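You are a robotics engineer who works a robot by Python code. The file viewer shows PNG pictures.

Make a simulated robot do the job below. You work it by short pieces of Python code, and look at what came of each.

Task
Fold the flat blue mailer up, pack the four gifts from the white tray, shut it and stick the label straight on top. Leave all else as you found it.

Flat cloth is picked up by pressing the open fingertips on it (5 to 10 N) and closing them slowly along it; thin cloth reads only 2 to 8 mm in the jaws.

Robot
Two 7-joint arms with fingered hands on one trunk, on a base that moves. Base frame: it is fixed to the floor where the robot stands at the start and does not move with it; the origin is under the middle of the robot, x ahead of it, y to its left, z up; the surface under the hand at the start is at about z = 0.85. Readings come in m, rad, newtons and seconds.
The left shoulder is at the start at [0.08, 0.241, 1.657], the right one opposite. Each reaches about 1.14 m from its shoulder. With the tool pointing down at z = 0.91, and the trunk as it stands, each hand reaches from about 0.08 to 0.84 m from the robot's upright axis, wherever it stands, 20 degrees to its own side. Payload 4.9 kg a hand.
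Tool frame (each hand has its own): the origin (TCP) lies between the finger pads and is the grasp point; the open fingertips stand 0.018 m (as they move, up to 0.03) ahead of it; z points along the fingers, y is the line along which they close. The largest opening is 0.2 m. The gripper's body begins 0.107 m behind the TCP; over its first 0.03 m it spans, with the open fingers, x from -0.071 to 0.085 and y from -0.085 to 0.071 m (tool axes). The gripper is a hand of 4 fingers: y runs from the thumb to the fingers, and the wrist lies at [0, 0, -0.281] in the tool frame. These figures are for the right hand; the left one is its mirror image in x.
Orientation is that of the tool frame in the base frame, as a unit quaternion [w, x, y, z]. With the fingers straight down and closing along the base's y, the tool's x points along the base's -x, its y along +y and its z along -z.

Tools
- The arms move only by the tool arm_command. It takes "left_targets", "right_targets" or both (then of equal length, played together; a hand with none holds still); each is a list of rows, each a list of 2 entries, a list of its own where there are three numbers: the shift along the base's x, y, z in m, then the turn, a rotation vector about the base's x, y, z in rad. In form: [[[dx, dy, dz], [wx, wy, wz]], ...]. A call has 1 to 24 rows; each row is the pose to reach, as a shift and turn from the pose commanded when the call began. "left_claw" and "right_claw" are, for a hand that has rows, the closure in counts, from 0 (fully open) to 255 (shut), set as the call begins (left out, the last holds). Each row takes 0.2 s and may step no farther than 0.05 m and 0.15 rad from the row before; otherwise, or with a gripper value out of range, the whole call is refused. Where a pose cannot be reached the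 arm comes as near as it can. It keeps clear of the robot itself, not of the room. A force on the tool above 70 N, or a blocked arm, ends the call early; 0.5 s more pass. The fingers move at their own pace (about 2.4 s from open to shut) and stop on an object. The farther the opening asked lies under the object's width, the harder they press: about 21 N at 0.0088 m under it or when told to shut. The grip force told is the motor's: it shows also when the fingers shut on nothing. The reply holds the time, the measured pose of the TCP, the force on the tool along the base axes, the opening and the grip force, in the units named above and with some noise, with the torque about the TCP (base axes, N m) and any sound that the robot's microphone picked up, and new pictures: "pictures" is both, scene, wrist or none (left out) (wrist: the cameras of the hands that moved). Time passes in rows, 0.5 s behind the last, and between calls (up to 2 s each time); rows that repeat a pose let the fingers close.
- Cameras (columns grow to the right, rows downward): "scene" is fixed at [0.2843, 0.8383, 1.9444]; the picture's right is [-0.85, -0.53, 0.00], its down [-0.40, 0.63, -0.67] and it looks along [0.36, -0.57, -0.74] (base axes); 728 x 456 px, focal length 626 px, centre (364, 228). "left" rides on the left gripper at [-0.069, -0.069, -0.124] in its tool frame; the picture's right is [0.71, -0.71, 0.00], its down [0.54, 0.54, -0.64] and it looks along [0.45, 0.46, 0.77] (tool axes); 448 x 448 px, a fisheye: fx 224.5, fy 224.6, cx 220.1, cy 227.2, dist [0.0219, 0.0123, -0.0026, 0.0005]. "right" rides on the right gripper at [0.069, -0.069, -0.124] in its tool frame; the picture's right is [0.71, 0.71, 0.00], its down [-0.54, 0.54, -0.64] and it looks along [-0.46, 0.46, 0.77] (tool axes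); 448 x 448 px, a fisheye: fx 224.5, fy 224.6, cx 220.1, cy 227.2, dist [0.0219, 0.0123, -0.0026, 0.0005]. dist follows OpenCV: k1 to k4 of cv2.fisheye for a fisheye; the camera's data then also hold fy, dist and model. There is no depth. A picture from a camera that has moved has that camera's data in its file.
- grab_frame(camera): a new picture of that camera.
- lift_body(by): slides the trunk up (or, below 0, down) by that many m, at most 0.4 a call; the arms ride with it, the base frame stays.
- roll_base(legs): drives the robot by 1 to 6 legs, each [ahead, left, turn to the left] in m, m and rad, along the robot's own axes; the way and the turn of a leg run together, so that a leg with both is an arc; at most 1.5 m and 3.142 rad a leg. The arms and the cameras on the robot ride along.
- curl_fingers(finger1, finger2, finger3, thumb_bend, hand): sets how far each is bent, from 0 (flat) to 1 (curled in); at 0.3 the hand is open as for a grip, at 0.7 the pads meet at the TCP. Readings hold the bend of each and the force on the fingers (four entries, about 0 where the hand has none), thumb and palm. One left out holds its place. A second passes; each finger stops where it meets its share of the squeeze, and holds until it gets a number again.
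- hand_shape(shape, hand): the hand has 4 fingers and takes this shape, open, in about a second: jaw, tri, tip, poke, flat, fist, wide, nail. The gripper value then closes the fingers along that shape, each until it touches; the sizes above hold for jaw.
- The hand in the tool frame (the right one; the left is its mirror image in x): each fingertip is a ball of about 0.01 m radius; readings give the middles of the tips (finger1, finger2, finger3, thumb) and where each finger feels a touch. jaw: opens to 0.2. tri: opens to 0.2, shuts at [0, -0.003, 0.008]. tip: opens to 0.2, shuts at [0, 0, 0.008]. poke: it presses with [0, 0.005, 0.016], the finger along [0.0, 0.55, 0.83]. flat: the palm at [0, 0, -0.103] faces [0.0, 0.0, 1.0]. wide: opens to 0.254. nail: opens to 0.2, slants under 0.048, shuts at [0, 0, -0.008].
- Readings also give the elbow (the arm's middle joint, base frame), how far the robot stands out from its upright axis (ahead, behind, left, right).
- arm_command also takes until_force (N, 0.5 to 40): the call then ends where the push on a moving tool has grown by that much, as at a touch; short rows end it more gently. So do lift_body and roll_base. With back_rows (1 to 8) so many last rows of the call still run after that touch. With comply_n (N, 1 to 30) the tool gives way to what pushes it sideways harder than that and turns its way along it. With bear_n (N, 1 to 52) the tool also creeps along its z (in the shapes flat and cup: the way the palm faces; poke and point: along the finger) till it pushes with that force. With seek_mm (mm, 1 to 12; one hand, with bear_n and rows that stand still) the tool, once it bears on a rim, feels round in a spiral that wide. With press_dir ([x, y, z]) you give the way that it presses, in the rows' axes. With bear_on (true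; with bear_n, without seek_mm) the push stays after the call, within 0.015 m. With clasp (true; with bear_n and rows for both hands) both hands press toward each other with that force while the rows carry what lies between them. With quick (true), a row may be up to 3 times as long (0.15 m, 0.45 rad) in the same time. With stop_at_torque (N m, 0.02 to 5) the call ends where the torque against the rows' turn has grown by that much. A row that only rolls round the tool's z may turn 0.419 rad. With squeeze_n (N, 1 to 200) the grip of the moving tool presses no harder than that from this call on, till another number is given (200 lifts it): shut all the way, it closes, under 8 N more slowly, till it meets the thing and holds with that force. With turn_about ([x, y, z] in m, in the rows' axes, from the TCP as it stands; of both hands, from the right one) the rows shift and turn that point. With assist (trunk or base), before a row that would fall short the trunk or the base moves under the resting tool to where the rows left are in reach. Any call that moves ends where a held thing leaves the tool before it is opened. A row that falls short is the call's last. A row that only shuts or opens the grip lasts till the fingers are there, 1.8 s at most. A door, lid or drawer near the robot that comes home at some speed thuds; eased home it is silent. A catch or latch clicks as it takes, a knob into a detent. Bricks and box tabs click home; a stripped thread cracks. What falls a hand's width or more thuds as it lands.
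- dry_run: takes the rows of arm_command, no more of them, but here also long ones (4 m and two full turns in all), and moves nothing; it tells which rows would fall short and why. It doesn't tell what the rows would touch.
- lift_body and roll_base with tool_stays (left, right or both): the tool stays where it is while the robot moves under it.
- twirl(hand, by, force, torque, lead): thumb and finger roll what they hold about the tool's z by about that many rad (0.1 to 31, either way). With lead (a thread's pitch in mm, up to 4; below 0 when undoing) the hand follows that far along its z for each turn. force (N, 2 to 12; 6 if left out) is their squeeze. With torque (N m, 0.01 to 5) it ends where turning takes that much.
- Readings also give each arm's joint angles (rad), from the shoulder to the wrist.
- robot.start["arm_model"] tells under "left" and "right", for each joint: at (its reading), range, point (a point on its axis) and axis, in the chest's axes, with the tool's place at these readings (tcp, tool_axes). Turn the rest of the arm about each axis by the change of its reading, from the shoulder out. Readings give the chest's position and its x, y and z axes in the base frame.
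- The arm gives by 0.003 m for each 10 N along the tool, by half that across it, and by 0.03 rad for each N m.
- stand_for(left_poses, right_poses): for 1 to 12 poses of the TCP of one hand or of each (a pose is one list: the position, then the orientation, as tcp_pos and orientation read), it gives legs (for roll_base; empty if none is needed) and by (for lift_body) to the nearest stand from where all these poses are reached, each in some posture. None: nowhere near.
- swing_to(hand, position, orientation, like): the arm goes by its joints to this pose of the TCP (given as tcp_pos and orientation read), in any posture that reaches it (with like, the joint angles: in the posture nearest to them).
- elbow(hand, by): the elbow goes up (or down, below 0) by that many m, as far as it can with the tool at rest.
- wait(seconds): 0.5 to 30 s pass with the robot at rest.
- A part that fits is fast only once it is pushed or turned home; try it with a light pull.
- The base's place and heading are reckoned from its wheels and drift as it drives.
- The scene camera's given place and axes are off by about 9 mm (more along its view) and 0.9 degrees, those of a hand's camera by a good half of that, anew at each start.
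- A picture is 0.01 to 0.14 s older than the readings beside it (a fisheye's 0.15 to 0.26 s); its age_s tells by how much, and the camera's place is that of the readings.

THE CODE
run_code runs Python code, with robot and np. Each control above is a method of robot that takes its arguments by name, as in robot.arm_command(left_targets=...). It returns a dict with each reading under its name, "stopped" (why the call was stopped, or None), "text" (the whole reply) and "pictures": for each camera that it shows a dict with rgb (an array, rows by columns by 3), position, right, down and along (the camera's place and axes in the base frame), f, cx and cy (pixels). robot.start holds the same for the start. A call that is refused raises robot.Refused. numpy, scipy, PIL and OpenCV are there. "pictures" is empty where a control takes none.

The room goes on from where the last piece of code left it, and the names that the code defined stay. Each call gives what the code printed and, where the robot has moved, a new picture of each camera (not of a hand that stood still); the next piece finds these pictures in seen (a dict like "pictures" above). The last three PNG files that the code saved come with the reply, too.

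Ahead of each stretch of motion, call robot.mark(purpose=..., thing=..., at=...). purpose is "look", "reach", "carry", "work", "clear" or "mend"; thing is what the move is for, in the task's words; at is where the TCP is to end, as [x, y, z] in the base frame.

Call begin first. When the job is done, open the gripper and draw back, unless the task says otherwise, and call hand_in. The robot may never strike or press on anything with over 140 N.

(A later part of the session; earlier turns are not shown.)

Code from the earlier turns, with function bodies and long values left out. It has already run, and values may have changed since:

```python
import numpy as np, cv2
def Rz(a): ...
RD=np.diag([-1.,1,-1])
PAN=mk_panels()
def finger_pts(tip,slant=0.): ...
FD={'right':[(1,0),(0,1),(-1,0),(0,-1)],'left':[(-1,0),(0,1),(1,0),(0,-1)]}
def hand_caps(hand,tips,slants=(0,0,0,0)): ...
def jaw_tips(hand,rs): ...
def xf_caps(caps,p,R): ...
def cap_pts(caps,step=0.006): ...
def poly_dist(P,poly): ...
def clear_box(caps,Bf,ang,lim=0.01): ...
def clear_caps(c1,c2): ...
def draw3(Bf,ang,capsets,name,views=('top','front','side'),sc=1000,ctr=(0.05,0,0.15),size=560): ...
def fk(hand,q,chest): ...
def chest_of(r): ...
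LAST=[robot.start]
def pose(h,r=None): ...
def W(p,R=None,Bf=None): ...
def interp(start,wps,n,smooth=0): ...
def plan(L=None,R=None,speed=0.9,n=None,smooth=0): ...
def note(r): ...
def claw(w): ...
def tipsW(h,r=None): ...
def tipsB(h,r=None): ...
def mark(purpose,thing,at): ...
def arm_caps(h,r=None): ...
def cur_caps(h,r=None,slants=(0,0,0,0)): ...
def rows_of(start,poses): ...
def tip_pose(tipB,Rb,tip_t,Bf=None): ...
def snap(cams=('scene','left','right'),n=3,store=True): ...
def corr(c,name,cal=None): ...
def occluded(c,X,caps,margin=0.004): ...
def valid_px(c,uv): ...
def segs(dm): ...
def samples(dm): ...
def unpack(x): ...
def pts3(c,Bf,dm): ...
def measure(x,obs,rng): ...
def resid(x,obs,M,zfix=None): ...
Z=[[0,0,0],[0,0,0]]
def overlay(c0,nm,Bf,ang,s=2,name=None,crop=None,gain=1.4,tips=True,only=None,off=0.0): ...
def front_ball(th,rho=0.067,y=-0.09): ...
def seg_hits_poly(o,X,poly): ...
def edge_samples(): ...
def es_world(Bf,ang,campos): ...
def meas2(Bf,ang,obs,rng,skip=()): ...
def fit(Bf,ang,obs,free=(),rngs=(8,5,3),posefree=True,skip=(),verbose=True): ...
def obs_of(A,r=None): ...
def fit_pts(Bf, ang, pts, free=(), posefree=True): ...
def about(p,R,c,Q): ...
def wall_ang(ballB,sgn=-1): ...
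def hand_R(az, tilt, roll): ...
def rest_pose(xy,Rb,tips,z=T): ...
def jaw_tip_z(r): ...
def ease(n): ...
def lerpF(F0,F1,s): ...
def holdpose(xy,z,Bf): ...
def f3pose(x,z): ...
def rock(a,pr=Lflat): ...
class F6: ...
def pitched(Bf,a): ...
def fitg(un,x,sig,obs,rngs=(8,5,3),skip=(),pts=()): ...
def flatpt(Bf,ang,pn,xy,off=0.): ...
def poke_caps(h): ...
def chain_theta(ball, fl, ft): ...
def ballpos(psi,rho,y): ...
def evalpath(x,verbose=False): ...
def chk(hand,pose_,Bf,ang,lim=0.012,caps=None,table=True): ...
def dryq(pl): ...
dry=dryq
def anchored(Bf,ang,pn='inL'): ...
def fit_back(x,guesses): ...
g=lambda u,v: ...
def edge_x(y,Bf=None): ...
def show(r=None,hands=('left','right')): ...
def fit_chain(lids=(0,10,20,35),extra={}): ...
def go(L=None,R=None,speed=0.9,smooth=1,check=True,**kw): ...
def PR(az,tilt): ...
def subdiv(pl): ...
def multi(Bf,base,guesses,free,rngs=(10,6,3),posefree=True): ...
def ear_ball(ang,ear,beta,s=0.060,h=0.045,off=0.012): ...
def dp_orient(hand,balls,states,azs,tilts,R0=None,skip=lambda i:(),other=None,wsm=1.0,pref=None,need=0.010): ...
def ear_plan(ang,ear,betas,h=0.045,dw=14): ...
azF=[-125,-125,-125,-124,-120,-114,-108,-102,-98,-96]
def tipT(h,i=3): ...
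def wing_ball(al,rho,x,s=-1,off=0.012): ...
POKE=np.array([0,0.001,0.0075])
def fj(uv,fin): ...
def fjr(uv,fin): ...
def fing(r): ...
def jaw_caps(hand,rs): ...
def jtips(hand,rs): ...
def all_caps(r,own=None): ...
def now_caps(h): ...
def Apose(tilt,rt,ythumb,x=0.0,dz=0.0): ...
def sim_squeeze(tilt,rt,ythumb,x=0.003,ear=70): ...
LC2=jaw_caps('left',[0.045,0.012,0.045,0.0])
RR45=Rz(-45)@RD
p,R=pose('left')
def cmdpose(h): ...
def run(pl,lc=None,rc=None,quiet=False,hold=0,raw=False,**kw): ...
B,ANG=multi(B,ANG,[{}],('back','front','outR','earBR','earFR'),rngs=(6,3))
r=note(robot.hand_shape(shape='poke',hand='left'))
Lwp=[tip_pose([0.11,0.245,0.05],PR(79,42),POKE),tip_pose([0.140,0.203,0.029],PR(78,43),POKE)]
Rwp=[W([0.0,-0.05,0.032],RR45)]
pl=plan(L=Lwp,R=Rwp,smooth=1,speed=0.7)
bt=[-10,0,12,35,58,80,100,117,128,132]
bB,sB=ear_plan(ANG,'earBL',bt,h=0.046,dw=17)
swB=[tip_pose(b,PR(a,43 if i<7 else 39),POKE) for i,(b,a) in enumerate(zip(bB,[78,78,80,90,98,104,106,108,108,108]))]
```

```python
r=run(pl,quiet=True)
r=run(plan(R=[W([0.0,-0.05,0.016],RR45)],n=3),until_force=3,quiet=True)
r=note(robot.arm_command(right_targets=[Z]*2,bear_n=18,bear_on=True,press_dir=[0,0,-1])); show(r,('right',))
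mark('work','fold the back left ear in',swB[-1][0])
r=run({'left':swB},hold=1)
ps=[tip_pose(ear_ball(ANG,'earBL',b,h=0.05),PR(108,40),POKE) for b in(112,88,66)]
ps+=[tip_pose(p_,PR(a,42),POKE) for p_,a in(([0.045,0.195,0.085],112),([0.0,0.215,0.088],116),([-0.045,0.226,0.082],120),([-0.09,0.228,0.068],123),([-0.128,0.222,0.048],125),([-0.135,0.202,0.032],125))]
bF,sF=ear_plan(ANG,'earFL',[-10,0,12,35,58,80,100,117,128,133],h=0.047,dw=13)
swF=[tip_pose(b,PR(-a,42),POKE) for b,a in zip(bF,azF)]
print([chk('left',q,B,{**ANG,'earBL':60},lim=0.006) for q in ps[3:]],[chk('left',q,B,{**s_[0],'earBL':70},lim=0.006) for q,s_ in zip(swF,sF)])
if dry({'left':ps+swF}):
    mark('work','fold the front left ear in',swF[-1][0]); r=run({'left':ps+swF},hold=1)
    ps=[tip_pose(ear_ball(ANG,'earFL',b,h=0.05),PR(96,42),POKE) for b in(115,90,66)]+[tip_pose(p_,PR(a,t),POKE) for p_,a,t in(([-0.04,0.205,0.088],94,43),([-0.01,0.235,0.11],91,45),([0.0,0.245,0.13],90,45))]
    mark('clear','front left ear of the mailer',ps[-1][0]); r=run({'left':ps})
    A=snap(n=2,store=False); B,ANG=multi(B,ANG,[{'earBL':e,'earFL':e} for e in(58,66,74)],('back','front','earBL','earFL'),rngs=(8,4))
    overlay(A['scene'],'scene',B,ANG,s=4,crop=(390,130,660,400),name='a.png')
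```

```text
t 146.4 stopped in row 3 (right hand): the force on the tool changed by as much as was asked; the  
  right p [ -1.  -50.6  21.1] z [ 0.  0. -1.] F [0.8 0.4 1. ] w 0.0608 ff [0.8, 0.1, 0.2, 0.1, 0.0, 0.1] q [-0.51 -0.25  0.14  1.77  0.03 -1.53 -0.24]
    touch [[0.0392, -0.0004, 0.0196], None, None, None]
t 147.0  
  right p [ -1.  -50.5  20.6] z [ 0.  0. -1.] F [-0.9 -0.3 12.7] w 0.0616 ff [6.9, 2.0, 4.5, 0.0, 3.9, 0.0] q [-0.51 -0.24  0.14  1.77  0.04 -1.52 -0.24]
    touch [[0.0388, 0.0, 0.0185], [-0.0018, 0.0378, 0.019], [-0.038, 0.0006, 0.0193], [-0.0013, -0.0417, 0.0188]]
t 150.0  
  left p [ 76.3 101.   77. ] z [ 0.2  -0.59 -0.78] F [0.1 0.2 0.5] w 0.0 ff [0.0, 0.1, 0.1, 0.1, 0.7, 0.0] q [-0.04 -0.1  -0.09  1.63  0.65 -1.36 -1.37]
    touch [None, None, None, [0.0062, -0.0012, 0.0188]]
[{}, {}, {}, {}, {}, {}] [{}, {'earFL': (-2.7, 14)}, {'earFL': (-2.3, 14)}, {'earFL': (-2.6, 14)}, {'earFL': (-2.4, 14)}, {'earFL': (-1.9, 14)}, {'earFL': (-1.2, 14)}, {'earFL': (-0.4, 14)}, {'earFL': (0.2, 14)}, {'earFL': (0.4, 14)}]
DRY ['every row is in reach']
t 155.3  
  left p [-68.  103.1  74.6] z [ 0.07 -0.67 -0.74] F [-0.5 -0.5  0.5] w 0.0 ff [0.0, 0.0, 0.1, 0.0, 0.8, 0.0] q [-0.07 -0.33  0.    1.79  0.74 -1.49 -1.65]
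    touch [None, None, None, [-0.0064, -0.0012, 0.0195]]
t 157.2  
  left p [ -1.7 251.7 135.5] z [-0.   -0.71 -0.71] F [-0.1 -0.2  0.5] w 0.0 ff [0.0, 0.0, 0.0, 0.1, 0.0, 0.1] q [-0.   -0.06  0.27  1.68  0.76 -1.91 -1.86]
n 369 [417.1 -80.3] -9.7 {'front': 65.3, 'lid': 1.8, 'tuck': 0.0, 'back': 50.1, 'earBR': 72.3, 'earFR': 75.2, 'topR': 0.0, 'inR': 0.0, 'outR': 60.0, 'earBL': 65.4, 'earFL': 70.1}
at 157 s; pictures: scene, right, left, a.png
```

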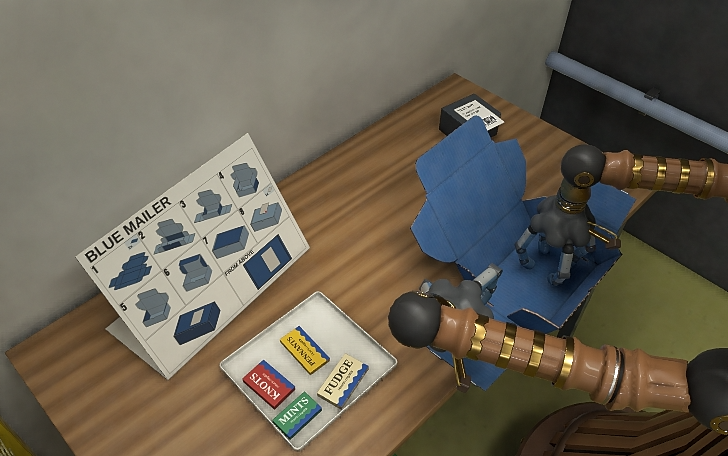

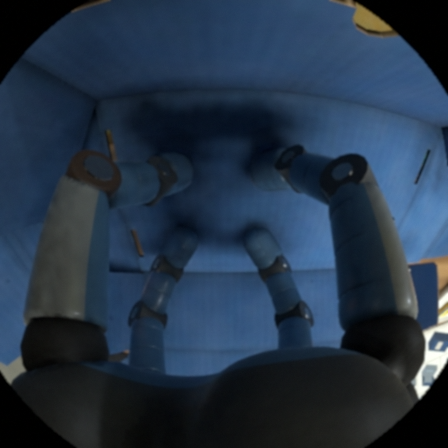

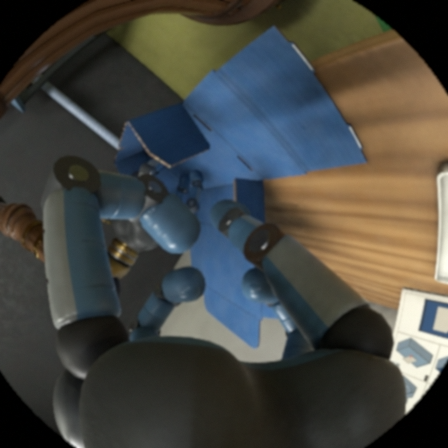

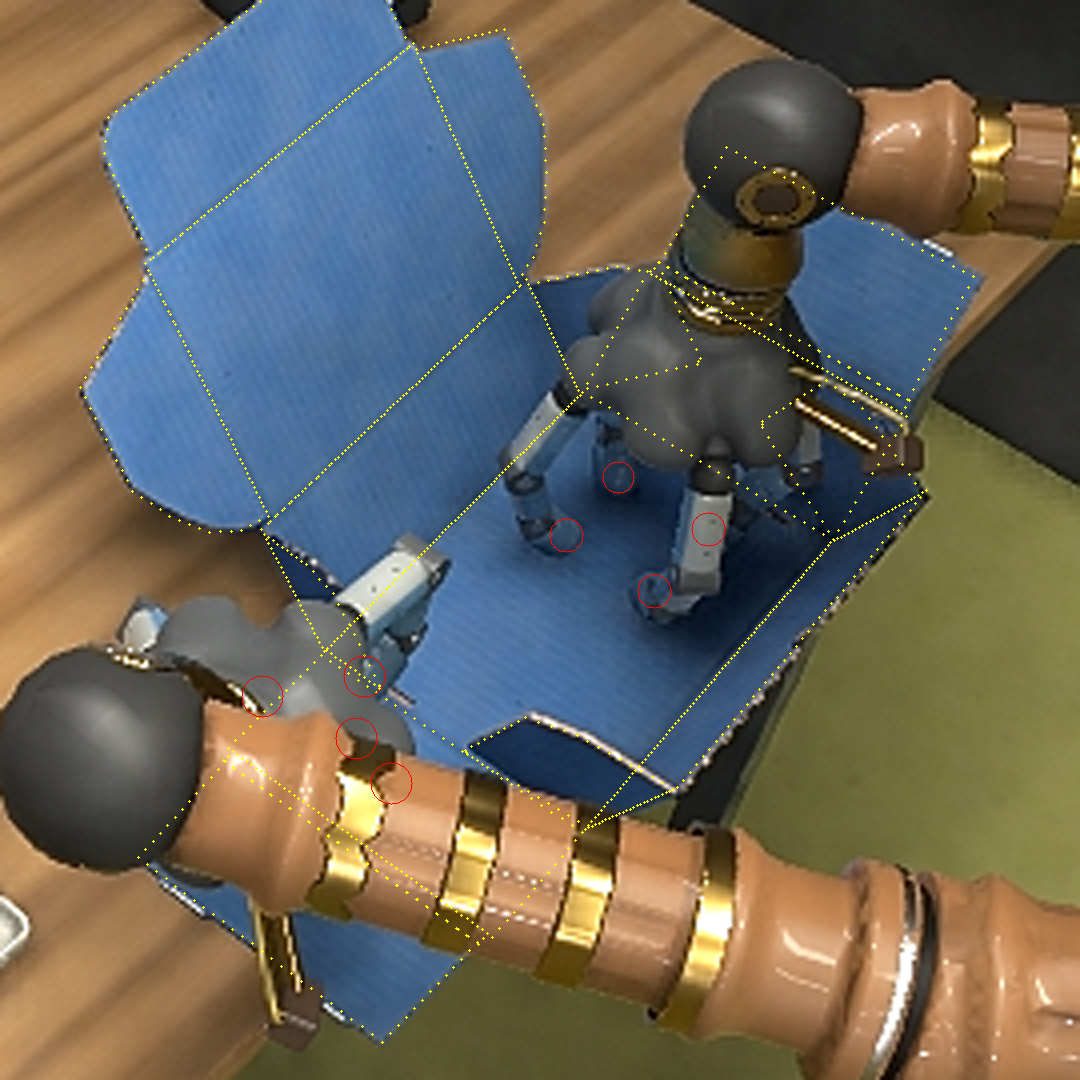

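```python
import inspect
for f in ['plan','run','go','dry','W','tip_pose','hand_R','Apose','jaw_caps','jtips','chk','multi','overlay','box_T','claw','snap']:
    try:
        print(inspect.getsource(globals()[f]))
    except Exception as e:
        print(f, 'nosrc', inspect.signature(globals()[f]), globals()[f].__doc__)
print(ANG, B.o, pose('left'), pose('right'))
A=snap(n=2,store=False)
from PIL import Image
for k in A:
    print(k, A[k]['rgb'].shape)
```

```text
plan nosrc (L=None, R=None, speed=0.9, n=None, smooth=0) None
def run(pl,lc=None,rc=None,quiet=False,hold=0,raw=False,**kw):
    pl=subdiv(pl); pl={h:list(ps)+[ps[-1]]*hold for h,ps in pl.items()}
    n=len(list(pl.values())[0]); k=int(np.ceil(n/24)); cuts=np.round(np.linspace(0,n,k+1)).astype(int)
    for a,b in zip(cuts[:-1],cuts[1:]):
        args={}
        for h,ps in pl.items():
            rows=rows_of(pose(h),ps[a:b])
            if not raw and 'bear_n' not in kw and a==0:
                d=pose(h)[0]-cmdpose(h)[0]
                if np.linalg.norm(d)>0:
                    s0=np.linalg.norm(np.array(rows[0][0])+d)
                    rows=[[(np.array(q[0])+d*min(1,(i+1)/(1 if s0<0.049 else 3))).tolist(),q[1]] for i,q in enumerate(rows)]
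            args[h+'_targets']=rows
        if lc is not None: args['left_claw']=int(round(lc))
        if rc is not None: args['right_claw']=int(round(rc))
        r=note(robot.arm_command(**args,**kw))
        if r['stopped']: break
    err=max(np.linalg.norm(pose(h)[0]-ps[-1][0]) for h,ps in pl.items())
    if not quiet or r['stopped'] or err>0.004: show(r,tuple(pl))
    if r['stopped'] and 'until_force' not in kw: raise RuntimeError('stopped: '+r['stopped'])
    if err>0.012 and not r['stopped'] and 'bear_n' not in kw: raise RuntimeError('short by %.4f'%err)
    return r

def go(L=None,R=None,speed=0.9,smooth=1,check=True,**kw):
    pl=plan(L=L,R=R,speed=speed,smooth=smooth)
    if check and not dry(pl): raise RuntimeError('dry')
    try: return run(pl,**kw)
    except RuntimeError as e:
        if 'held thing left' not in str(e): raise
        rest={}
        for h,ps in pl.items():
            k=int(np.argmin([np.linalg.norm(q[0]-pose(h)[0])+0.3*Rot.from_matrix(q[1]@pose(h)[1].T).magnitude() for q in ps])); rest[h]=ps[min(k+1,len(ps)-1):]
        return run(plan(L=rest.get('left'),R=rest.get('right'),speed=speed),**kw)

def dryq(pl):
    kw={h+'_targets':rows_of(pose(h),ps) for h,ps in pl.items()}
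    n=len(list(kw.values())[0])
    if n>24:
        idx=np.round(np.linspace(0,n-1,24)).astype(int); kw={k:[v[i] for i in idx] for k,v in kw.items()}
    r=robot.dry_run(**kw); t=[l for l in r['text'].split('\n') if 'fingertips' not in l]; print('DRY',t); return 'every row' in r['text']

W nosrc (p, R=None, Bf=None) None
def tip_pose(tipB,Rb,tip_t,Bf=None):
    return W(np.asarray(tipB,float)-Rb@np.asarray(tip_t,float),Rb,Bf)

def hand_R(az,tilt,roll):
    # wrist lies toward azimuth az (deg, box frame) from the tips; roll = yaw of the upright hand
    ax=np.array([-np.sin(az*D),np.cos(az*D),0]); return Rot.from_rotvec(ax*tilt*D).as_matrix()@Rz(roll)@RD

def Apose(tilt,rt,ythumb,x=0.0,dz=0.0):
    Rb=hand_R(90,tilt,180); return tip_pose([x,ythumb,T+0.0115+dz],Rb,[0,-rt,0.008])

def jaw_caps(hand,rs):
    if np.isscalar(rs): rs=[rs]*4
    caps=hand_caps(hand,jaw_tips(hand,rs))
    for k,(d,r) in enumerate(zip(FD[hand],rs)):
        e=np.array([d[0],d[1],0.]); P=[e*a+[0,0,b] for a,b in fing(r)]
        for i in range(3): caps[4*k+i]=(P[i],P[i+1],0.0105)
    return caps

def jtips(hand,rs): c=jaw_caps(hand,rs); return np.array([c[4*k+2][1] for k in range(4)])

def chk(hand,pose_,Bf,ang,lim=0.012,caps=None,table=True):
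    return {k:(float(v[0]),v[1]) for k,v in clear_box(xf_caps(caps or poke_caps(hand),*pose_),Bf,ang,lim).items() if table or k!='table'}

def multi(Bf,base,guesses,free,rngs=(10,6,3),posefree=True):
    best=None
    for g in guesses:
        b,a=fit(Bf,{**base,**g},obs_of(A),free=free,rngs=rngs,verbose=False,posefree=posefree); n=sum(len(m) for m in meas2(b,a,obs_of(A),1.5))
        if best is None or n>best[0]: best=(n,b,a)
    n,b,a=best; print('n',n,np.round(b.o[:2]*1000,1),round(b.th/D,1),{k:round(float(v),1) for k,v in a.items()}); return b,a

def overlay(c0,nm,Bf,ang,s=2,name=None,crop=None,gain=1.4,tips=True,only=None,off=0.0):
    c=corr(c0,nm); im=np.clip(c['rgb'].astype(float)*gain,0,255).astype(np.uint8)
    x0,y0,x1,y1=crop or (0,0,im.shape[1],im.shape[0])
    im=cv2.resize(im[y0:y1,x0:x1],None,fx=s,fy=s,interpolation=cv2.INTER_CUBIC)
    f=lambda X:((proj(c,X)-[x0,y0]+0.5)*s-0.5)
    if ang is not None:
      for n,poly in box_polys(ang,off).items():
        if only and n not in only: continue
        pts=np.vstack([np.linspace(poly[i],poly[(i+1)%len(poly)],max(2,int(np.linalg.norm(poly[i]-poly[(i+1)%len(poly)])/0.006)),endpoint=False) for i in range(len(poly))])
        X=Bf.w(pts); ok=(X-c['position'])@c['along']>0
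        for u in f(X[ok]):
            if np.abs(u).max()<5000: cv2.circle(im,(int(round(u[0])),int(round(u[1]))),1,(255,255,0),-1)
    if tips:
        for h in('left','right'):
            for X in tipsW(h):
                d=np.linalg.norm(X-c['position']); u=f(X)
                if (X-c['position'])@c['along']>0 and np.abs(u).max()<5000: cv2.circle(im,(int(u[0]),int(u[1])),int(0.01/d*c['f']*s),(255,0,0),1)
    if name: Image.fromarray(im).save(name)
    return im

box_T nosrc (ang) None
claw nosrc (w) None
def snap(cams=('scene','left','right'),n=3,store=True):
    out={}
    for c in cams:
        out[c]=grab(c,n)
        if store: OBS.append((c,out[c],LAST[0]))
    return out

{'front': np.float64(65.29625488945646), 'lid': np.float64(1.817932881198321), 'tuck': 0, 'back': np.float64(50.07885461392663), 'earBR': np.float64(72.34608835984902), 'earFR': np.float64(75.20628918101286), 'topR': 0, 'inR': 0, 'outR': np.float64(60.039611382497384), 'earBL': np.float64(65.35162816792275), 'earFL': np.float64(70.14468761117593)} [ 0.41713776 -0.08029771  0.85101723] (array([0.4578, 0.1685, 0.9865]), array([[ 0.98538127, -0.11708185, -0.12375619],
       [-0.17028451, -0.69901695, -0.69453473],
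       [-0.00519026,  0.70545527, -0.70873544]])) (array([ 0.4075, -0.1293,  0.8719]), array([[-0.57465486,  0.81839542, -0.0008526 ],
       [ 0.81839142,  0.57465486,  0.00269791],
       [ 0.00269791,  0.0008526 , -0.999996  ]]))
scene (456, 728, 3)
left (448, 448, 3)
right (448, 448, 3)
at 157 s; pictures: none, as the robot has not moved
```

```python
overlay(A['scene'],'scene',B,ANG,s=3,crop=(250,120,620,400),name='a.png',gain=1.1)
overlay(A['left'],'left',B,None,s=2,name='b.png',gain=1.2,tips=False)
overlay(A['right'],'right',B,None,s=2,name='c.png',gain=1.2,tips=False)
print(PAN)
print(FD)
print([ (round(r,3),np.round(fing(r),3).tolist()) for r in (0.01,0.02,0.045,0.07,0.09,0.11,0.145)])
```

```text
{'base': {'par': None, 'h': None, 'ax': None, 'poly': array([[-0.082, -0.131,  0.   ],
       [ 0.082, -0.131,  0.   ],
       [ 0.082,  0.131,  0.   ],
       [-0.082,  0.131,  0.   ]])}, 'front': {'par': 'base', 'h': array([-0.082,  0.   ,  0.   ]), 'ax': array([0., 1., 0.]), 'poly': array([[-0.082, -0.128,  0.   ],
       [-0.082,  0.128,  0.   ],
       [-0.162,  0.128,  0.   ],
       [-0.162, -0.128,  0.   ]])}, 'back': {'par': 'base', 'h': array([0.082, 0.   , 0.   ]), 'ax': array([ 0., -1.,  0.]), 'poly': array([[ 0.082, -0.128,  0.   ],
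       [ 0.162, -0.128,  0.   ],
       [ 0.162,  0.128,  0.   ],
       [ 0.082,  0.128,  0.   ]])}, 'lid': {'par': 'back', 'h': array([0.162, 0.   , 0.   ]), 'ax': array([ 0., -1.,  0.]), 'poly': array([[ 0.162, -0.12 ,  0.   ],
       [ 0.322, -0.12 ,  0.   ],
       [ 0.322,  0.12 ,  0.   ],
       [ 0.162,  0.12 ,  0.   ]])}, 'tuck': {'par': 'lid', 'h': array([0.322, 0.   , 0.   ]), 'ax': array([ 0., -1.,  0.]), 'poly': array([[ 0.322, -0.116,  0.   ],
       [ 0.383, -0.113,  0.   ],
       [ 0.397, -0.1  ,  0.   ],
       [ 0.397,  0.1  ,  0.   ],
       [ 0.383,  0.113,  0.   ],
       [ 0.322,  0.116,  0.   ]])}, 'earFL': {'par': 'front', 'h': array([0.   , 0.128, 0.   ]), 'ax': array([1., 0., 0.]), 'poly': array([[-0.085,  0.128,  0.   ],
       [-0.159,  0.128,  0.   ],
       [-0.156,  0.182,  0.   ],
       [-0.145,  0.205,  0.   ],
       [-0.088,  0.205,  0.   ],
       [-0.085,  0.202,  0.   ]])}, 'earBL': {'par': 'back', 'h': array([0.   , 0.128, 0.   ]), 'ax': array([1., 0., 0.]), 'poly': array([[0.085, 0.128, 0.   ],
       [0.159, 0.128, 0.   ],
       [0.156, 0.182, 0.   ],
       [0.145, 0.205, 0.   ],
       [0.088, 0.205, 0.   ],
       [0.085, 0.202, 0.   ]])}, 'outL': {'par': 'base', 'h': array([0.   , 0.131, 0.   ]), 'ax': array([1., 0., 0.]), 'poly': array([[-0.082,  0.131,  0.   ],
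       [ 0.082,  0.131,  0.   ],
       [ 0.082,  0.213,  0.   ],
       [-0.082,  0.213,  0.   ]])}, 'topL': {'par': 'outL', 'h': array([0.   , 0.213, 0.   ]), 'ax': array([1., 0., 0.]), 'poly': array([[-0.079,  0.213,  0.   ],
       [ 0.079,  0.213,  0.   ],
       [ 0.079,  0.221,  0.   ],
       [-0.079,  0.221,  0.   ]])}, 'inL': {'par': 'topL', 'h': array([0.   , 0.221, 0.   ]), 'ax': array([1., 0., 0.]), 'poly': array([[-0.078,  0.221,  0.   ],
       [ 0.078,  0.221,  0.   ],
       [ 0.075,  0.297,  0.   ],
       [-0.075,  0.297,  0.   ]])}, 'dustL': {'par': 'lid', 'h': array([0.  , 0.12, 0.  ]), 'ax': array([1., 0., 0.]), 'poly': array([[0.165, 0.12 , 0.   ],
       [0.318, 0.12 , 0.   ],
       [0.293, 0.192, 0.   ],
       [0.23 , 0.192, 0.   ],
       [0.205, 0.178, 0.   ],
       [0.182, 0.16 , 0.   ],
       [0.17 , 0.14 , 0.   ]])}, 'earFR': {'par': 'front', 'h': array([ 0.   , -0.128,  0.   ]), 'ax': array([-1.,  0.,  0.]), 'poly': array([[-0.085, -0.128,  0.   ],
       [-0.159, -0.128,  0.   ],
       [-0.156, -0.182,  0.   ],
       [-0.145, -0.205,  0.   ],
       [-0.088, -0.205,  0.   ],
       [-0.085, -0.202,  0.   ]])}, 'earBR': {'par': 'back', 'h': array([ 0.   , -0.128,  0.   ]), 'ax': array([-1.,  0.,  0.]), 'poly': array([[ 0.085, -0.128,  0.   ],
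       [ 0.159, -0.128,  0.   ],
       [ 0.156, -0.182,  0.   ],
       [ 0.145, -0.205,  0.   ],
       [ 0.088, -0.205,  0.   ],
       [ 0.085, -0.202,  0.   ]])}, 'outR': {'par': 'base', 'h': array([ 0.   , -0.131,  0.   ]), 'ax': array([-1.,  0.,  0.]), 'poly': array([[-0.082, -0.131,  0.   ],
       [ 0.082, -0.131,  0.   ],
       [ 0.082, -0.213,  0.   ],
       [-0.082, -0.213,  0.   ]])}, 'topR': {'par': 'outR', 'h': array([ 0.   , -0.213,  0.   ]), 'ax': array([-1.,  0.,  0.]), 'poly': array([[-0.079, -0.213,  0.   ],
       [ 0.079, -0.213,  0.   ],
       [ 0.079, -0.221,  0.   ],
       [-0.079, -0.221,  0.   ]])}, 'inR': {'par': 'topR', 'h': array([ 0.   , -0.221,  0.   ]), 'ax': array([-1.,  0.,  0.]), 'poly': array([[-0.078, -0.221,  0.   ],
       [ 0.078, -0.221,  0.   ],
       [ 0.075, -0.297,  0.   ],
       [-0.075, -0.297,  0.   ]])}, 'dustR': {'par': 'lid', 'h': array([ 0.  , -0.12,  0.  ]), 'ax': array([-1.,  0.,  0.]), 'poly': array([[ 0.165, -0.12 ,  0.   ],
       [ 0.318, -0.12 ,  0.   ],
       [ 0.293, -0.192,  0.   ],
       [ 0.23 , -0.192,  0.   ],
       [ 0.205, -0.178,  0.   ],
       [ 0.182, -0.16 ,  0.   ],
       [ 0.17 , -0.14 ,  0.   ]])}}
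{'right': [(1, 0), (0, 1), (-1, 0), (0, -1)], 'left': [(-1, 0), (0, 1), (1, 0), (0, -1)]}
[(0.01, [[0.058, -0.11], [0.051, -0.046], [0.028, -0.012], [0.01, 0.008]]), (0.02, [[0.058, -0.11], [0.059, -0.047], [0.038, -0.012], [0.02, 0.008]]), (0.045, [[0.058, -0.11], [0.08, -0.048], [0.064, -0.011], [0.045, 0.008]]), (0.07, [[0.058, -0.11], [0.089, -0.051], [0.084, -0.014], [0.07, 0.008]]), (0.09, [[0.058, -0.11], [0.093, -0.054], [0.097, -0.016], [0.09, 0.008]]), (0.11, [[0.058, -0.11], [0.094, -0.056], [0.108, -0.017], [0.11, 0.008]]), (0.145, [[0.058, -0.11], [0.104, -0.06], [0.129, -0.032], [0.145, -0.012]])]
at 157 s; pictures: a.png, b.png, c.png
```

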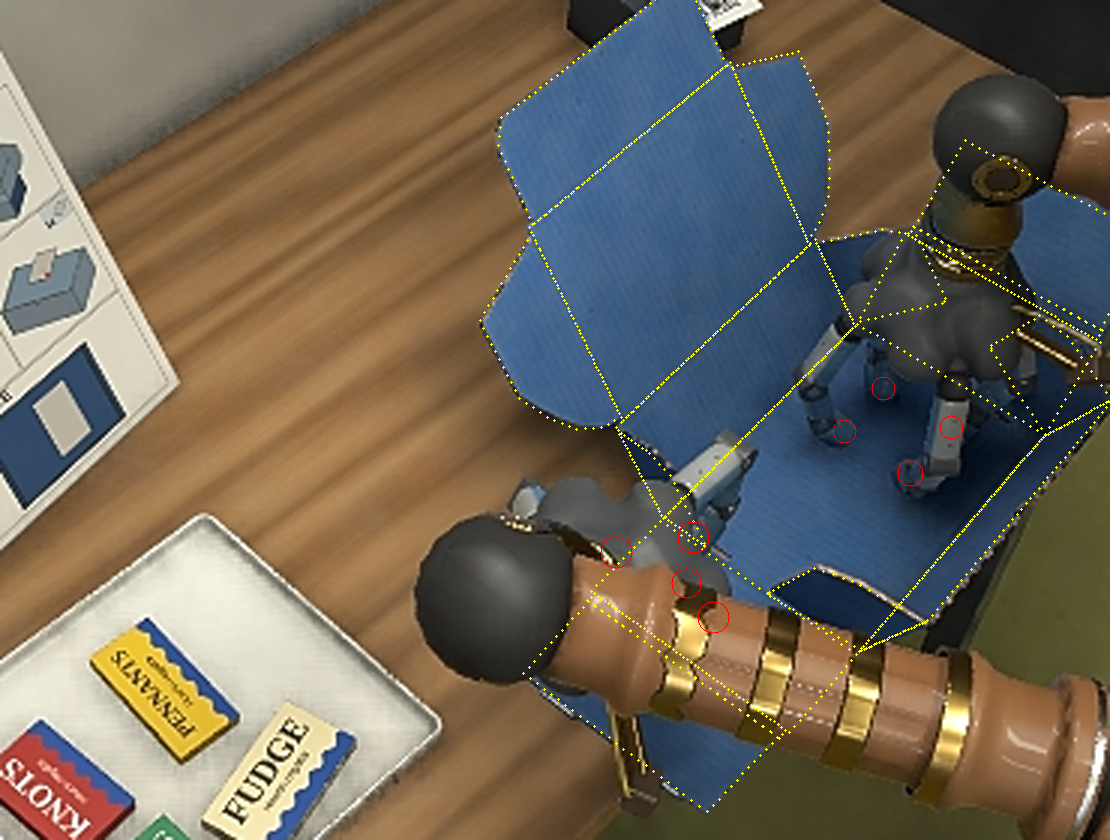

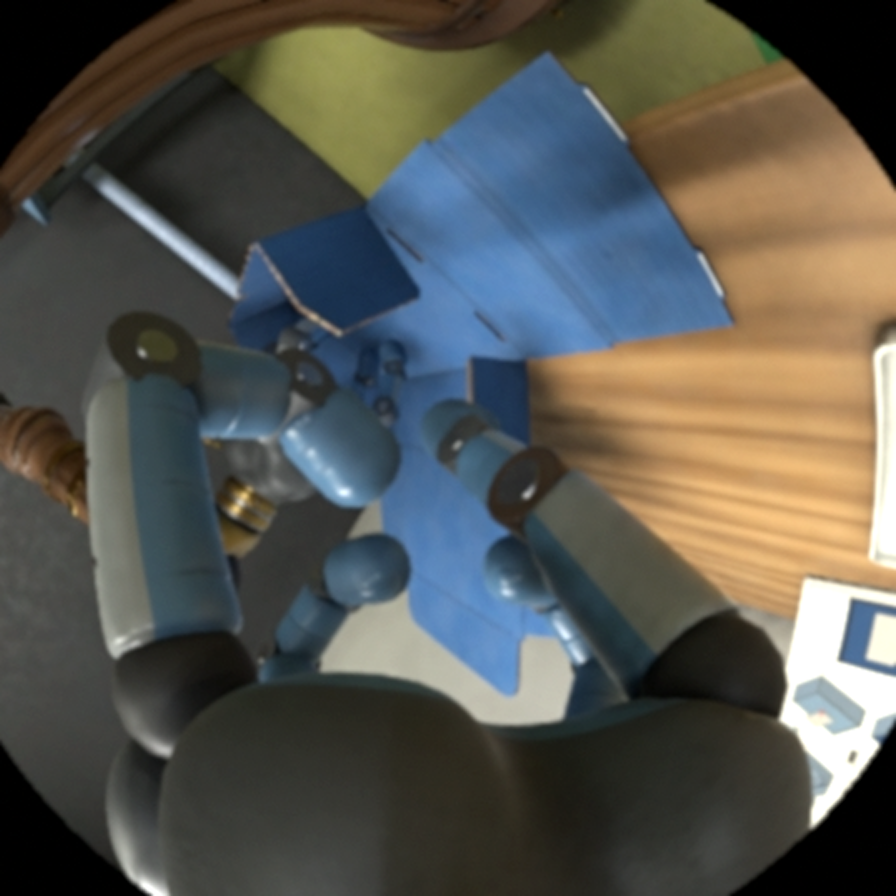

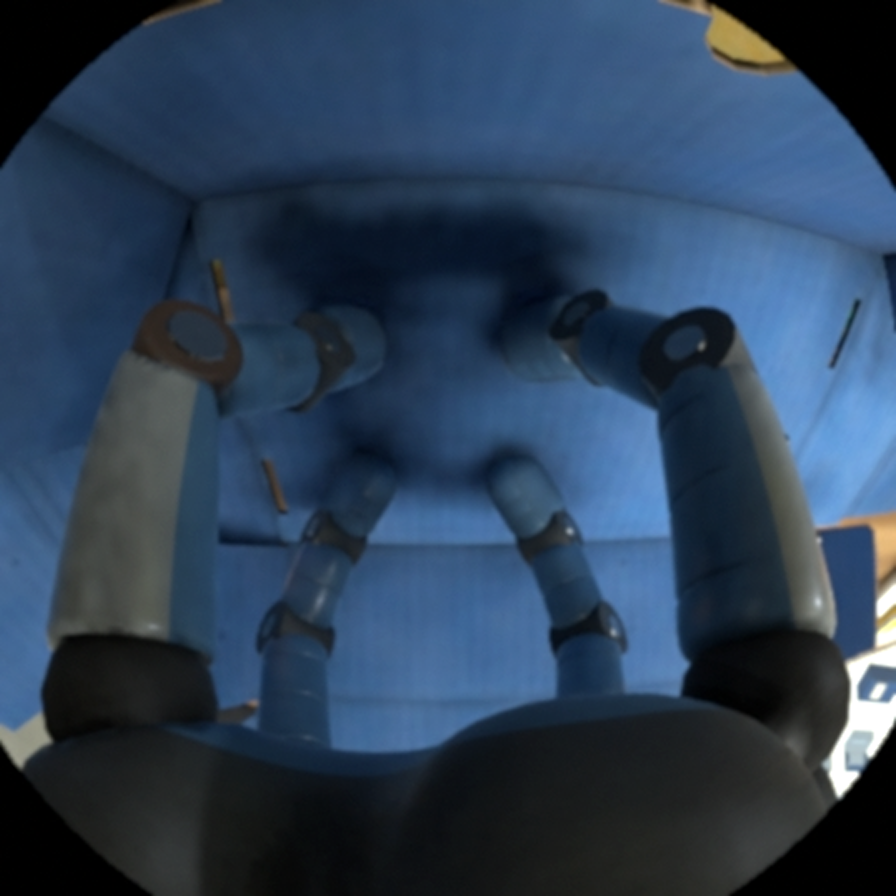

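```python
sim_squeeze(45,0.02,0.126,x=0.0)
q=Apose(45,0.02,0.126,0.0)
cs=xf_caps(jaw_caps('left',[0.095,0.02,0.095,0.02]),*q)
cr=xf_caps(now_caps('right'),*pose('right'))
print(clear_caps(cs,cr))
draw3(B,{**ANG,'front':89,'back':89},[cs,cr],'a.png')
r=LAST[0]
print(r['text'])
```

```text
tilt 45 rt 0.02 TCP [ -0. 118.  34.]
  0.145 [('back', 52.0, [131.0, 138.0, 55.0]), ('front', 52.0, [-131.0, 138.0, 55.0])]
  0.135 [('back', 58.0, [124.0, 136.0, 53.0]), ('front', 58.0, [-124.0, 136.0, 53.0])]
  0.125 [('back', 65.0, [115.0, 137.0, 53.0]), ('front', 65.0, [-115.0, 137.0, 53.0])]
  0.115 [('back', 72.0, [108.0, 135.0, 52.0]), ('front', 72.0, [-108.0, 135.0, 52.0])]
  0.105 [('back', 77.0, [104.0, 134.0, 50.0]), ('front', 77.0, [-104.0, 134.0, 50.0])]
  0.097 [('back', 83.0, [97.0, 112.0, 29.0]), ('front', 83.0, [-97.0, 112.0, 29.0])]
  0.093 [('back', 92.0, [93.0, 112.0, 29.0]), ('front', 92.0, [-93.0, 112.0, 29.0])]
{'base': (1.0, 14), 'front': (-0.5, 2), 'back': (-0.5, 10), 'earFL': (-2.0, 13), 'earBL': (-2.0, 13), 'outL': (1.3, 14), 'dustL': (6.1, 8), 'table': (4.0, 14)}
{'base': (1.0, 14), 'front': (4.7, 1), 'back': (-1.7, 10), 'lid': (6.7, 10), 'earFL': (4.7, 1), 'earBL': (-1.7, 10), 'outL': (1.3, 14), 'dustL': (2.9, 9), 'table': (4.0, 14)}
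(np.float64(76.8), 4, 16)
t: 157.2
left_tcp_pos: [0.4578, 0.1685, 0.9865]
left_orientation: [0.38, 0.921, -0.078, -0.035]
left_force: [-0.1, -0.2, 0.5]
left_moment: [0.0, -0.02, 0.02]
left_grip_width: 0.0
left_gripper_force: 0.1
left_shape: poke
left_bend: [0.75, 0.75, 0.75, 0.79]
left_finger forces: [0.0, 0.0, 0.0, 0.1, 0.0, 0.1]
left_fingertips: [[-0.0349, 0.0008, -0.0378], [-0.0002, 0.034, -0.0394], [0.0354, -0.0004, -0.0378], [0.0007, -0.0006, 0.008]]
left_joint angles: [-0.002, -0.063, 0.272, 1.677, 0.759, -1.913, -1.857]
left_elbow: [0.0924, 0.2494, 1.207]
right_tcp_pos: [0.4075, -0.1293, 0.8719]
right_orientation: [-0.001, 0.461, 0.887, 0.001]
right_force: [-1.4, -0.8, 17.6]
right_still pressing with: 18
right_moment: [0.05, 0.09, 0.01]
right_grip_width: 0.0604
right_gripper_force: 0.1
right_shape: jaw
right_bend: [0.58, 0.58, 0.58, 0.58]
right_finger forces: [5.9, 4.2, 3.4, 0.1, 3.7, 0.0]
right_fingertips: [[0.0409, -0.0001, 0.0085], [0.0006, 0.0395, 0.0083], [-0.0399, 0.0007, 0.0079], [-0.0004, -0.0407, 0.0077]]
right_touch: [[0.0396, -0.0001, 0.0203], [0.0, 0.0384, 0.0194], [-0.038, 0.0002, 0.0187], [-0.0013, -0.0426, 0.0184]]
right_joint angles: [-0.508, -0.241, 0.138, 1.766, 0.037, -1.525, -0.239]
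right_elbow: [0.0226, -0.2802, 1.2144]
left joints allow a turn about the tool's z of: [1.047, -4.887]
trunk travel left (down, up): [-0.674, 0.166]
robot x, y, heading: [0.0048, -0.0037, -0.005]
stands out: [0.572, 0.3, 0.428, 0.349]
chest position: [0.0018, 0.0002, 1.6567]
chest axes: [[1.0, 0.0001, -0.001], [-0.0001, 1.0, -0.0004], [0.001, 0.0004, 1.0]]
at 157 s; pictures: a.png
```

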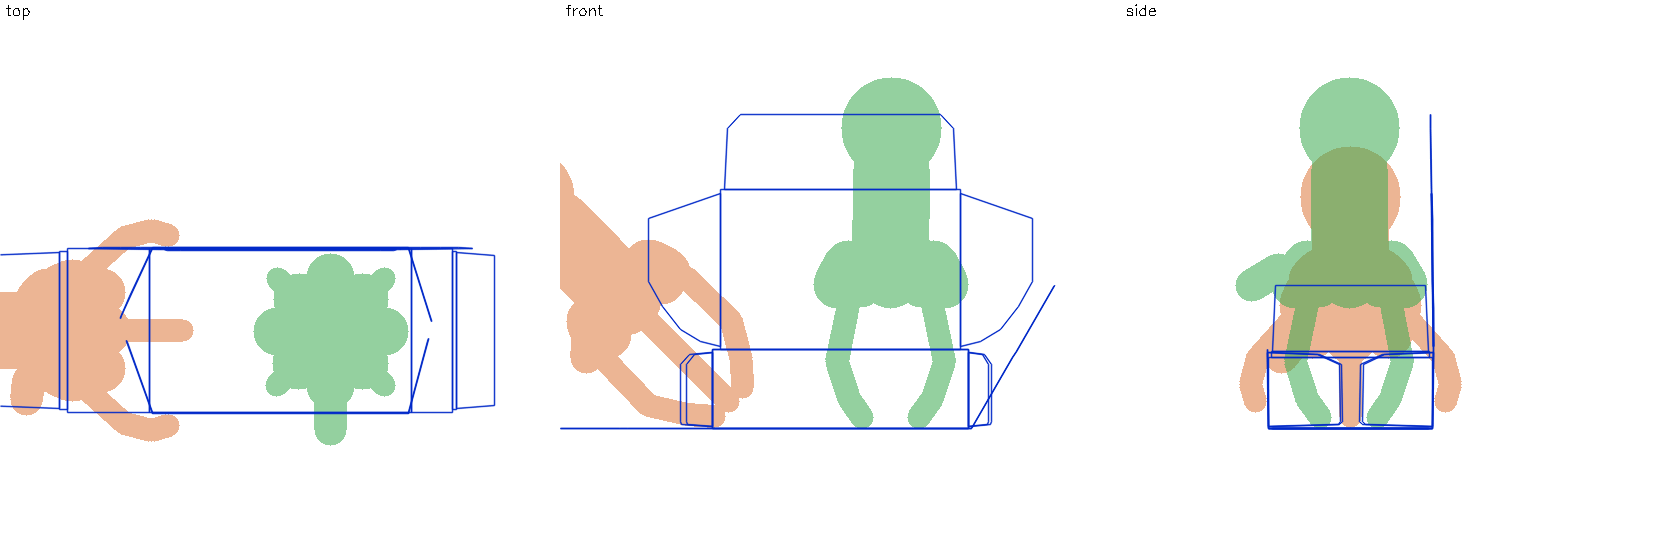

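```python
qA=Apose(45,0.02,0.126,0.0)
print(chk('left',pose('left'),B,ANG,caps=jaw_caps('left',[0.145,0.11,0.145,0.11]),lim=0.03))
mark('reach','mailer front and back walls',qA[0])
r=note(robot.hand_shape(shape='tip',hand='left')); show(r,('left',)); print(r['left_fingertips'],r['left_bend'])
print(claw(0.02))
```

```text
{}
t 158.1  
  left p [ -1.6 251.8 135.1] z [-0.01 -0.71 -0.71] F [-0.6 -0.1  0.3] w 0.1908 ff [0.0, 0.1, 0.0, 0.0, 0.0, 0.0] q [-0.   -0.06  0.27  1.68  0.76 -1.91 -1.86]
[[-0.1414, -0.0001, -0.0097], [0.0003, 0.1059, 0.0089], [0.1419, -0.0004, -0.0099], [0.0007, -0.1091, 0.0098]] [0.0, 0.32, 0.0, 0.32]
230
at 158 s; pictures: scene, left
```

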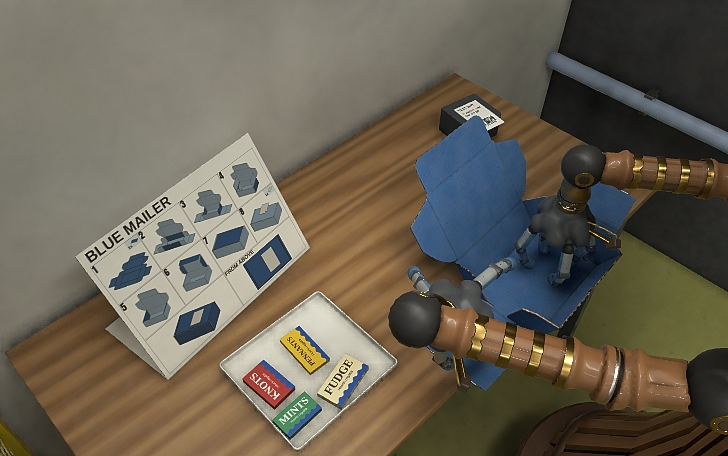

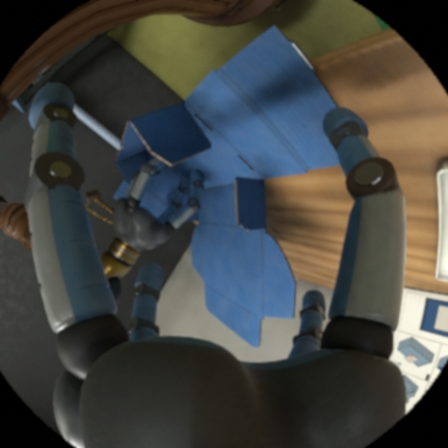

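```python
def tipcaps(r1,rt,r3):
    caps=jaw_caps('left',[r1,rt,r3,rt]); return caps
qA=Apose(45,0.02,0.126,0.003)
Rb=hand_R(90,45,180)
p0=B.l(pose('left')[0]); pA=B.l(qA[0])
way=[W([0.010,0.215,0.105],Rb),W([0.012,0.165,0.060],Rb),W([0.008,0.135,0.042],Rb),W(pA+[0,0,0.004],Rb)]
pl=plan(L=way,n=14,smooth=1)
for i,q in enumerate(pl['left']):
    rt=max(0.02,0.11-0.1*max(0,(i+1)*0.2-0.25)/2.4)
    print(i,np.round(B.l(q[0])*1000),round(rt,3),chk('left',q,B,ANG,caps=tipcaps(0.142,rt,0.142),lim=0.012,table=False))
print(dry(pl))
```

```text
0 [  1. 243. 128.] 0.11 {}
1 [  4. 234. 120.] 0.104 {}
2 [  7. 224. 113.] 0.095 {}
3 [  9. 215. 105.] 0.087 {}
4 [ 10. 206.  97.] 0.079 {}
5 [ 11. 197.  89.] 0.07 {}
6 [ 11. 188.  81.] 0.062 {'dustL': (8.6, 10)}
7 [ 11. 179.  73.] 0.054 {'dustL': (5.9, 10)}
8 [ 12. 170.  65.] 0.045 {'dustL': (5.0, 10)}
9 [ 11. 160.  58.] 0.037 {'dustL': (3.4, 10)}
10 [ 10. 150.  51.] 0.029 {'outL': (11.6, 14), 'dustL': (1.5, 10)}
11 [  8. 140.  45.] 0.02 {'outL': (11.8, 14), 'dustL': (1.1, 10)}
12 [  6. 129.  41.] 0.02 {'base': (8.8, 14), 'front': (12.0, 2), 'back': (6.4, 10), 'earFL': (12.0, 2), 'earBL': (6.5, 10), 'outL': (7.9, 14), 'dustL': (-0.0, 10)}
13 [  3. 118.  38.] 0.02 {'base': (5.0, 14), 'front': (5.0, 1), 'back': (-3.1, 10), 'lid': (4.2, 10), 'earFL': (5.0, 1), 'earBL': (-3.1, 10), 'outL': (5.3, 14), 'dustL': (-0.2, 9)}
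DRY ['every row is in reach']
True
at 158 s; pictures: scene
```

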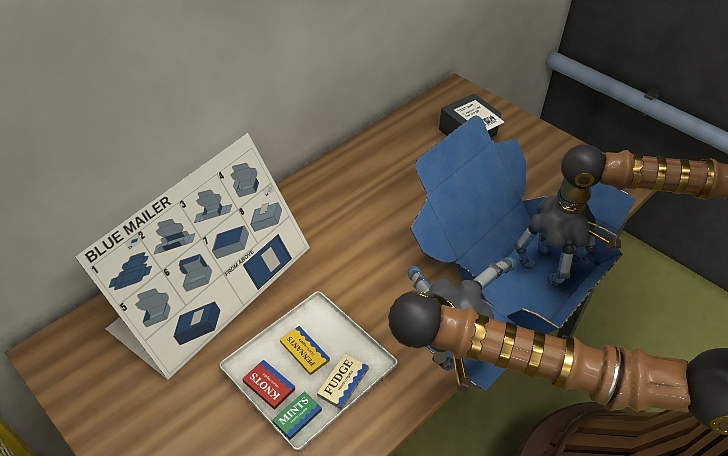

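```python
way=[W([0.006,0.225,0.105],Rb),W([0.008,0.190,0.066],Rb),W([0.008,0.160,0.045],Rb),W([0.009,0.135,0.039],Rb),W([0.006,pA[1],0.037],Rb)]
pl=plan(L=way,n=15,smooth=1)
for i,q in enumerate(pl['left']):
    rt=max(0.02,0.11-0.1*max(0,(i+1)*0.2-0.25)/2.4)
    print(i,np.round(B.l(q[0])*1000),round(rt,3),chk('left',q,B,ANG,caps=tipcaps(0.142,rt,0.142),lim=0.008,table=False))
assert dry(pl)
r=run(pl,lc=claw(0.02),hold=1,until_force=6)
print(r['left_fingertips'],r['left_bend'],np.round(tipsB('left')*1000))
```

```text
0 [  1. 244. 127.] 0.11 {}
1 [  3. 237. 118.] 0.104 {}
2 [  5. 229. 110.] 0.095 {}
3 [  6. 221. 101.] 0.087 {}
4 [  7. 214.  92.] 0.079 {}
5 [  7. 206.  84.] 0.07 {}
6 [  8. 198.  75.] 0.062 {}
7 [  8. 190.  67.] 0.054 {}
8 [  8. 181.  60.] 0.045 {}
9 [  8. 172.  53.] 0.037 {'outL': (7.8, 14)}
10 [  8. 162.  47.] 0.029 {'outL': (7.8, 14)}
11 [  8. 151.  43.] 0.02 {}
12 [  8. 140.  40.] 0.02 {'outL': (7.1, 14), 'dustL': (5.6, 10)}
13 [  8. 129.  38.] 0.02 {'base': (6.3, 14), 'outL': (5.2, 14), 'dustL': (1.7, 9)}
14 [  6. 118.  37.] 0.02 {'base': (3.7, 14), 'front': (4.1, 1), 'back': (-1.3, 10), 'lid': (5.9, 10), 'earFL': (4.1, 1), 'earBL': (-1.3, 10), 'outL': (4.0, 14), 'dustL': (-1.0, 9)}
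DRY ['every row is in reach']
t 165.8  
  left p [  6.1 116.5  35.8] z [ 0.   -0.71 -0.7 ] F [ 1.1  0.4 -0.6] w 0.0201 ff [0.0, 0.0, 0.2, 0.0, 0.0, 0.1] q [-0.13 -0.1   0.09  1.47  0.79 -1.52 -1.8 ]
[[-0.1455, 0.0, -0.0129], [0.0003, 0.0193, 0.0073], [0.1461, 0.0, -0.0124], [0.0008, -0.0191, 0.0089]] [0.0, 0.66, 0.0, 0.66] [[-139.  125.   45.]
 [   7.   98.   44.]
 [ 152.  126.   44.]
 [   7.  124.   16.]]
at 166 s; pictures: scene, left
```

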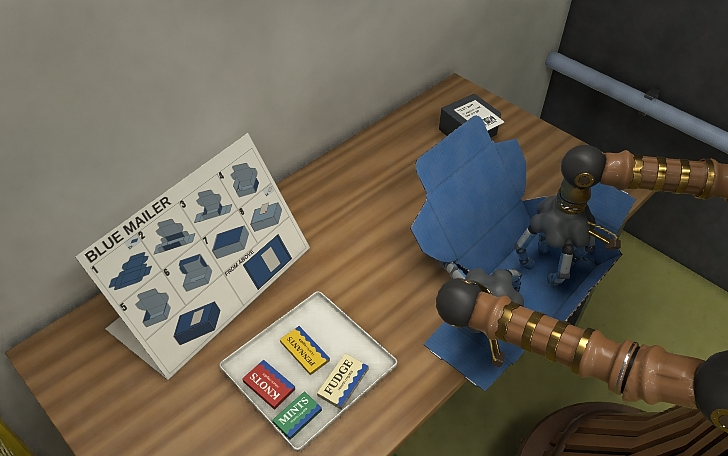

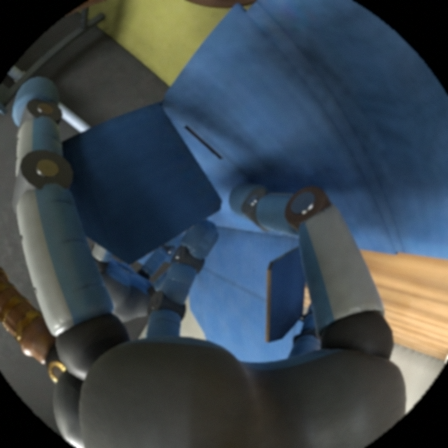

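```python
p,R=pose('left'); pb=B.l(p)
tgt=B.w(np.array([0.001,0.118,pb[2]-0.001]))
mark('work','mailer front and back walls',tgt)
d=(tgt-p).tolist()
r=note(robot.arm_command(left_targets=[[d,[0,0,0]]]*3,bear_n=14,bear_on=True,press_dir=[0,0,-1])); show(r)
print(r['left_fingertips'],r['left_bend'],np.round(tipsB('left')*1000))
```

```text
t 166.9  
  left p [  1.  120.4  26.2] z [ 0.   -0.71 -0.7 ] F [-0.8  1.2  3.9] w 0.0201 ff [0.0, 0.1, 0.0, 0.1, 6.0, 0.1] q [-0.13 -0.1   0.1   1.44  0.79 -1.5  -1.83]
    touch [None, None, None, [0.0002, -0.0219, 0.0113]]
  right p [ -1.7 -48.6  21.7] z [ 0.  0. -1.] F [-1.1  0.8 18. ] w 0.06 ff [5.4, 3.2, 7.0, 0.0, 2.6, 0.0] q [-0.51 -0.24  0.14  1.76  0.03 -1.52 -0.24]
    touch [[0.0387, -0.0006, 0.0191], [0.0001, 0.0371, 0.019], [-0.0377, 0.0007, 0.0189], [0.0, -0.0424, 0.0186]]
[[-0.1455, 0.0, -0.0129], [0.0003, 0.0193, 0.0073], [0.1461, 0.0, -0.0124], [0.0002, -0.0156, 0.0053]] [0.0, 0.66, 0.0, 0.66] [[-145.  129.   35.]
 [   1.  102.   35.]
 [ 147.  130.   35.]
 [   1.  128.   11.]]
at 167 s; pictures: scene, left
```

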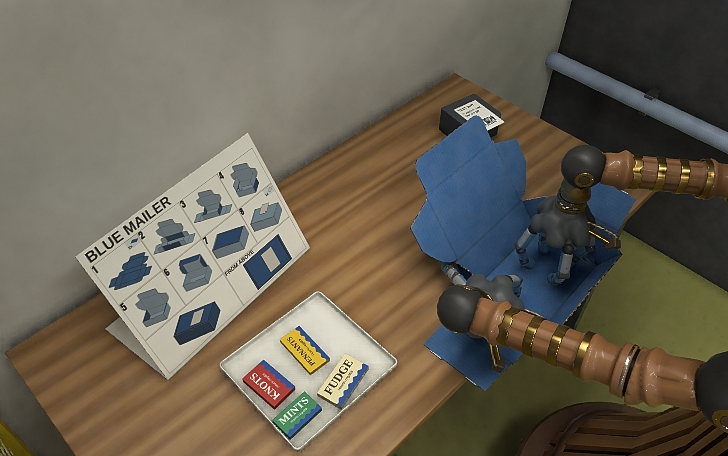

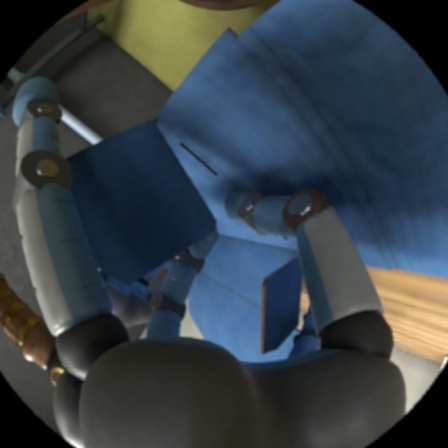

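```python
print(r['text'])
g=robot.grab_frame(camera='left'); print(g['text'])
```

```text
t: 166.9
left_tcp_pos: [0.4384, 0.0382, 0.8772]
left_orientation: [0.383, 0.92, -0.075, -0.031]
left_force: [-1.8, 0.8, 6.7]
left_mean force: [-0.58, 1.3, 3.94]
left_still pressing with: 14
left_moment: [0.06, 0.03, 0.01]
left_grip_width: 0.0201
left_gripper_force: 0.1
left_shape: tip
left_bend: [0.0, 0.66, 0.0, 0.66]
left_finger forces: [0.0, 0.1, 0.0, 0.1, 6.0, 0.1]
left_fingertips: [[-0.1455, 0.0, -0.0129], [0.0003, 0.0193, 0.0073], [0.1461, 0.0, -0.0124], [0.0002, -0.0156, 0.0053]]
left_touch: [-, -, -, [0.0002, -0.0219, 0.0113]]
left_joint angles: [-0.127, -0.099, 0.096, 1.443, 0.792, -1.504, -1.826]
left_elbow: [0.0783, 0.2466, 1.2057]
right_tcp_pos: [0.4073, -0.1279, 0.8727]
right_orientation: [0.001, 0.461, 0.887, 0.002]
right_force: [0.5, 1.3, 19.3]
right_mean force: [-0.91, 0.92, 17.98]
right_still pressing with: 18
right_moment: [-0.06, -0.02, -0.04]
right_grip_width: 0.06
right_gripper_force: 0.1
right_shape: jaw
right_bend: [0.58, 0.58, 0.58, 0.58]
right_finger forces: [5.4, 3.2, 7.0, 0.0, 2.6, 0.0]
right_fingertips: [[0.0409, -0.0001, 0.0085], [0.0006, 0.0395, 0.0083], [-0.0399, 0.0007, 0.0079], [0.0001, -0.0394, 0.0083]]
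right_touch: [[0.0387, -0.0006, 0.0191], [0.0001, 0.0371, 0.019], [-0.0377, 0.0007, 0.0189], [0.0, -0.0424, 0.0186]]
right_joint angles: [-0.508, -0.241, 0.136, 1.765, 0.033, -1.522, -0.237]
right_elbow: [0.0239, -0.2784, 1.2147]
left joints allow a turn about the tool's z of: [1.047, -4.712]
trunk travel left (down, up): [-0.674, 0.166]
robot x, y, heading: [0.0048, -0.0037, -0.005]
stands out: [0.598, 0.3, 0.329, 0.349]
chest position: [-0.0002, 0.0011, 1.6573]
chest axes: [[1.0, 0.0001, -0.0006], [-0.0001, 1.0, -0.0004], [0.0006, 0.0004, 1.0]]
taken
at 167 s; pictures: none, as the robot has not moved
```

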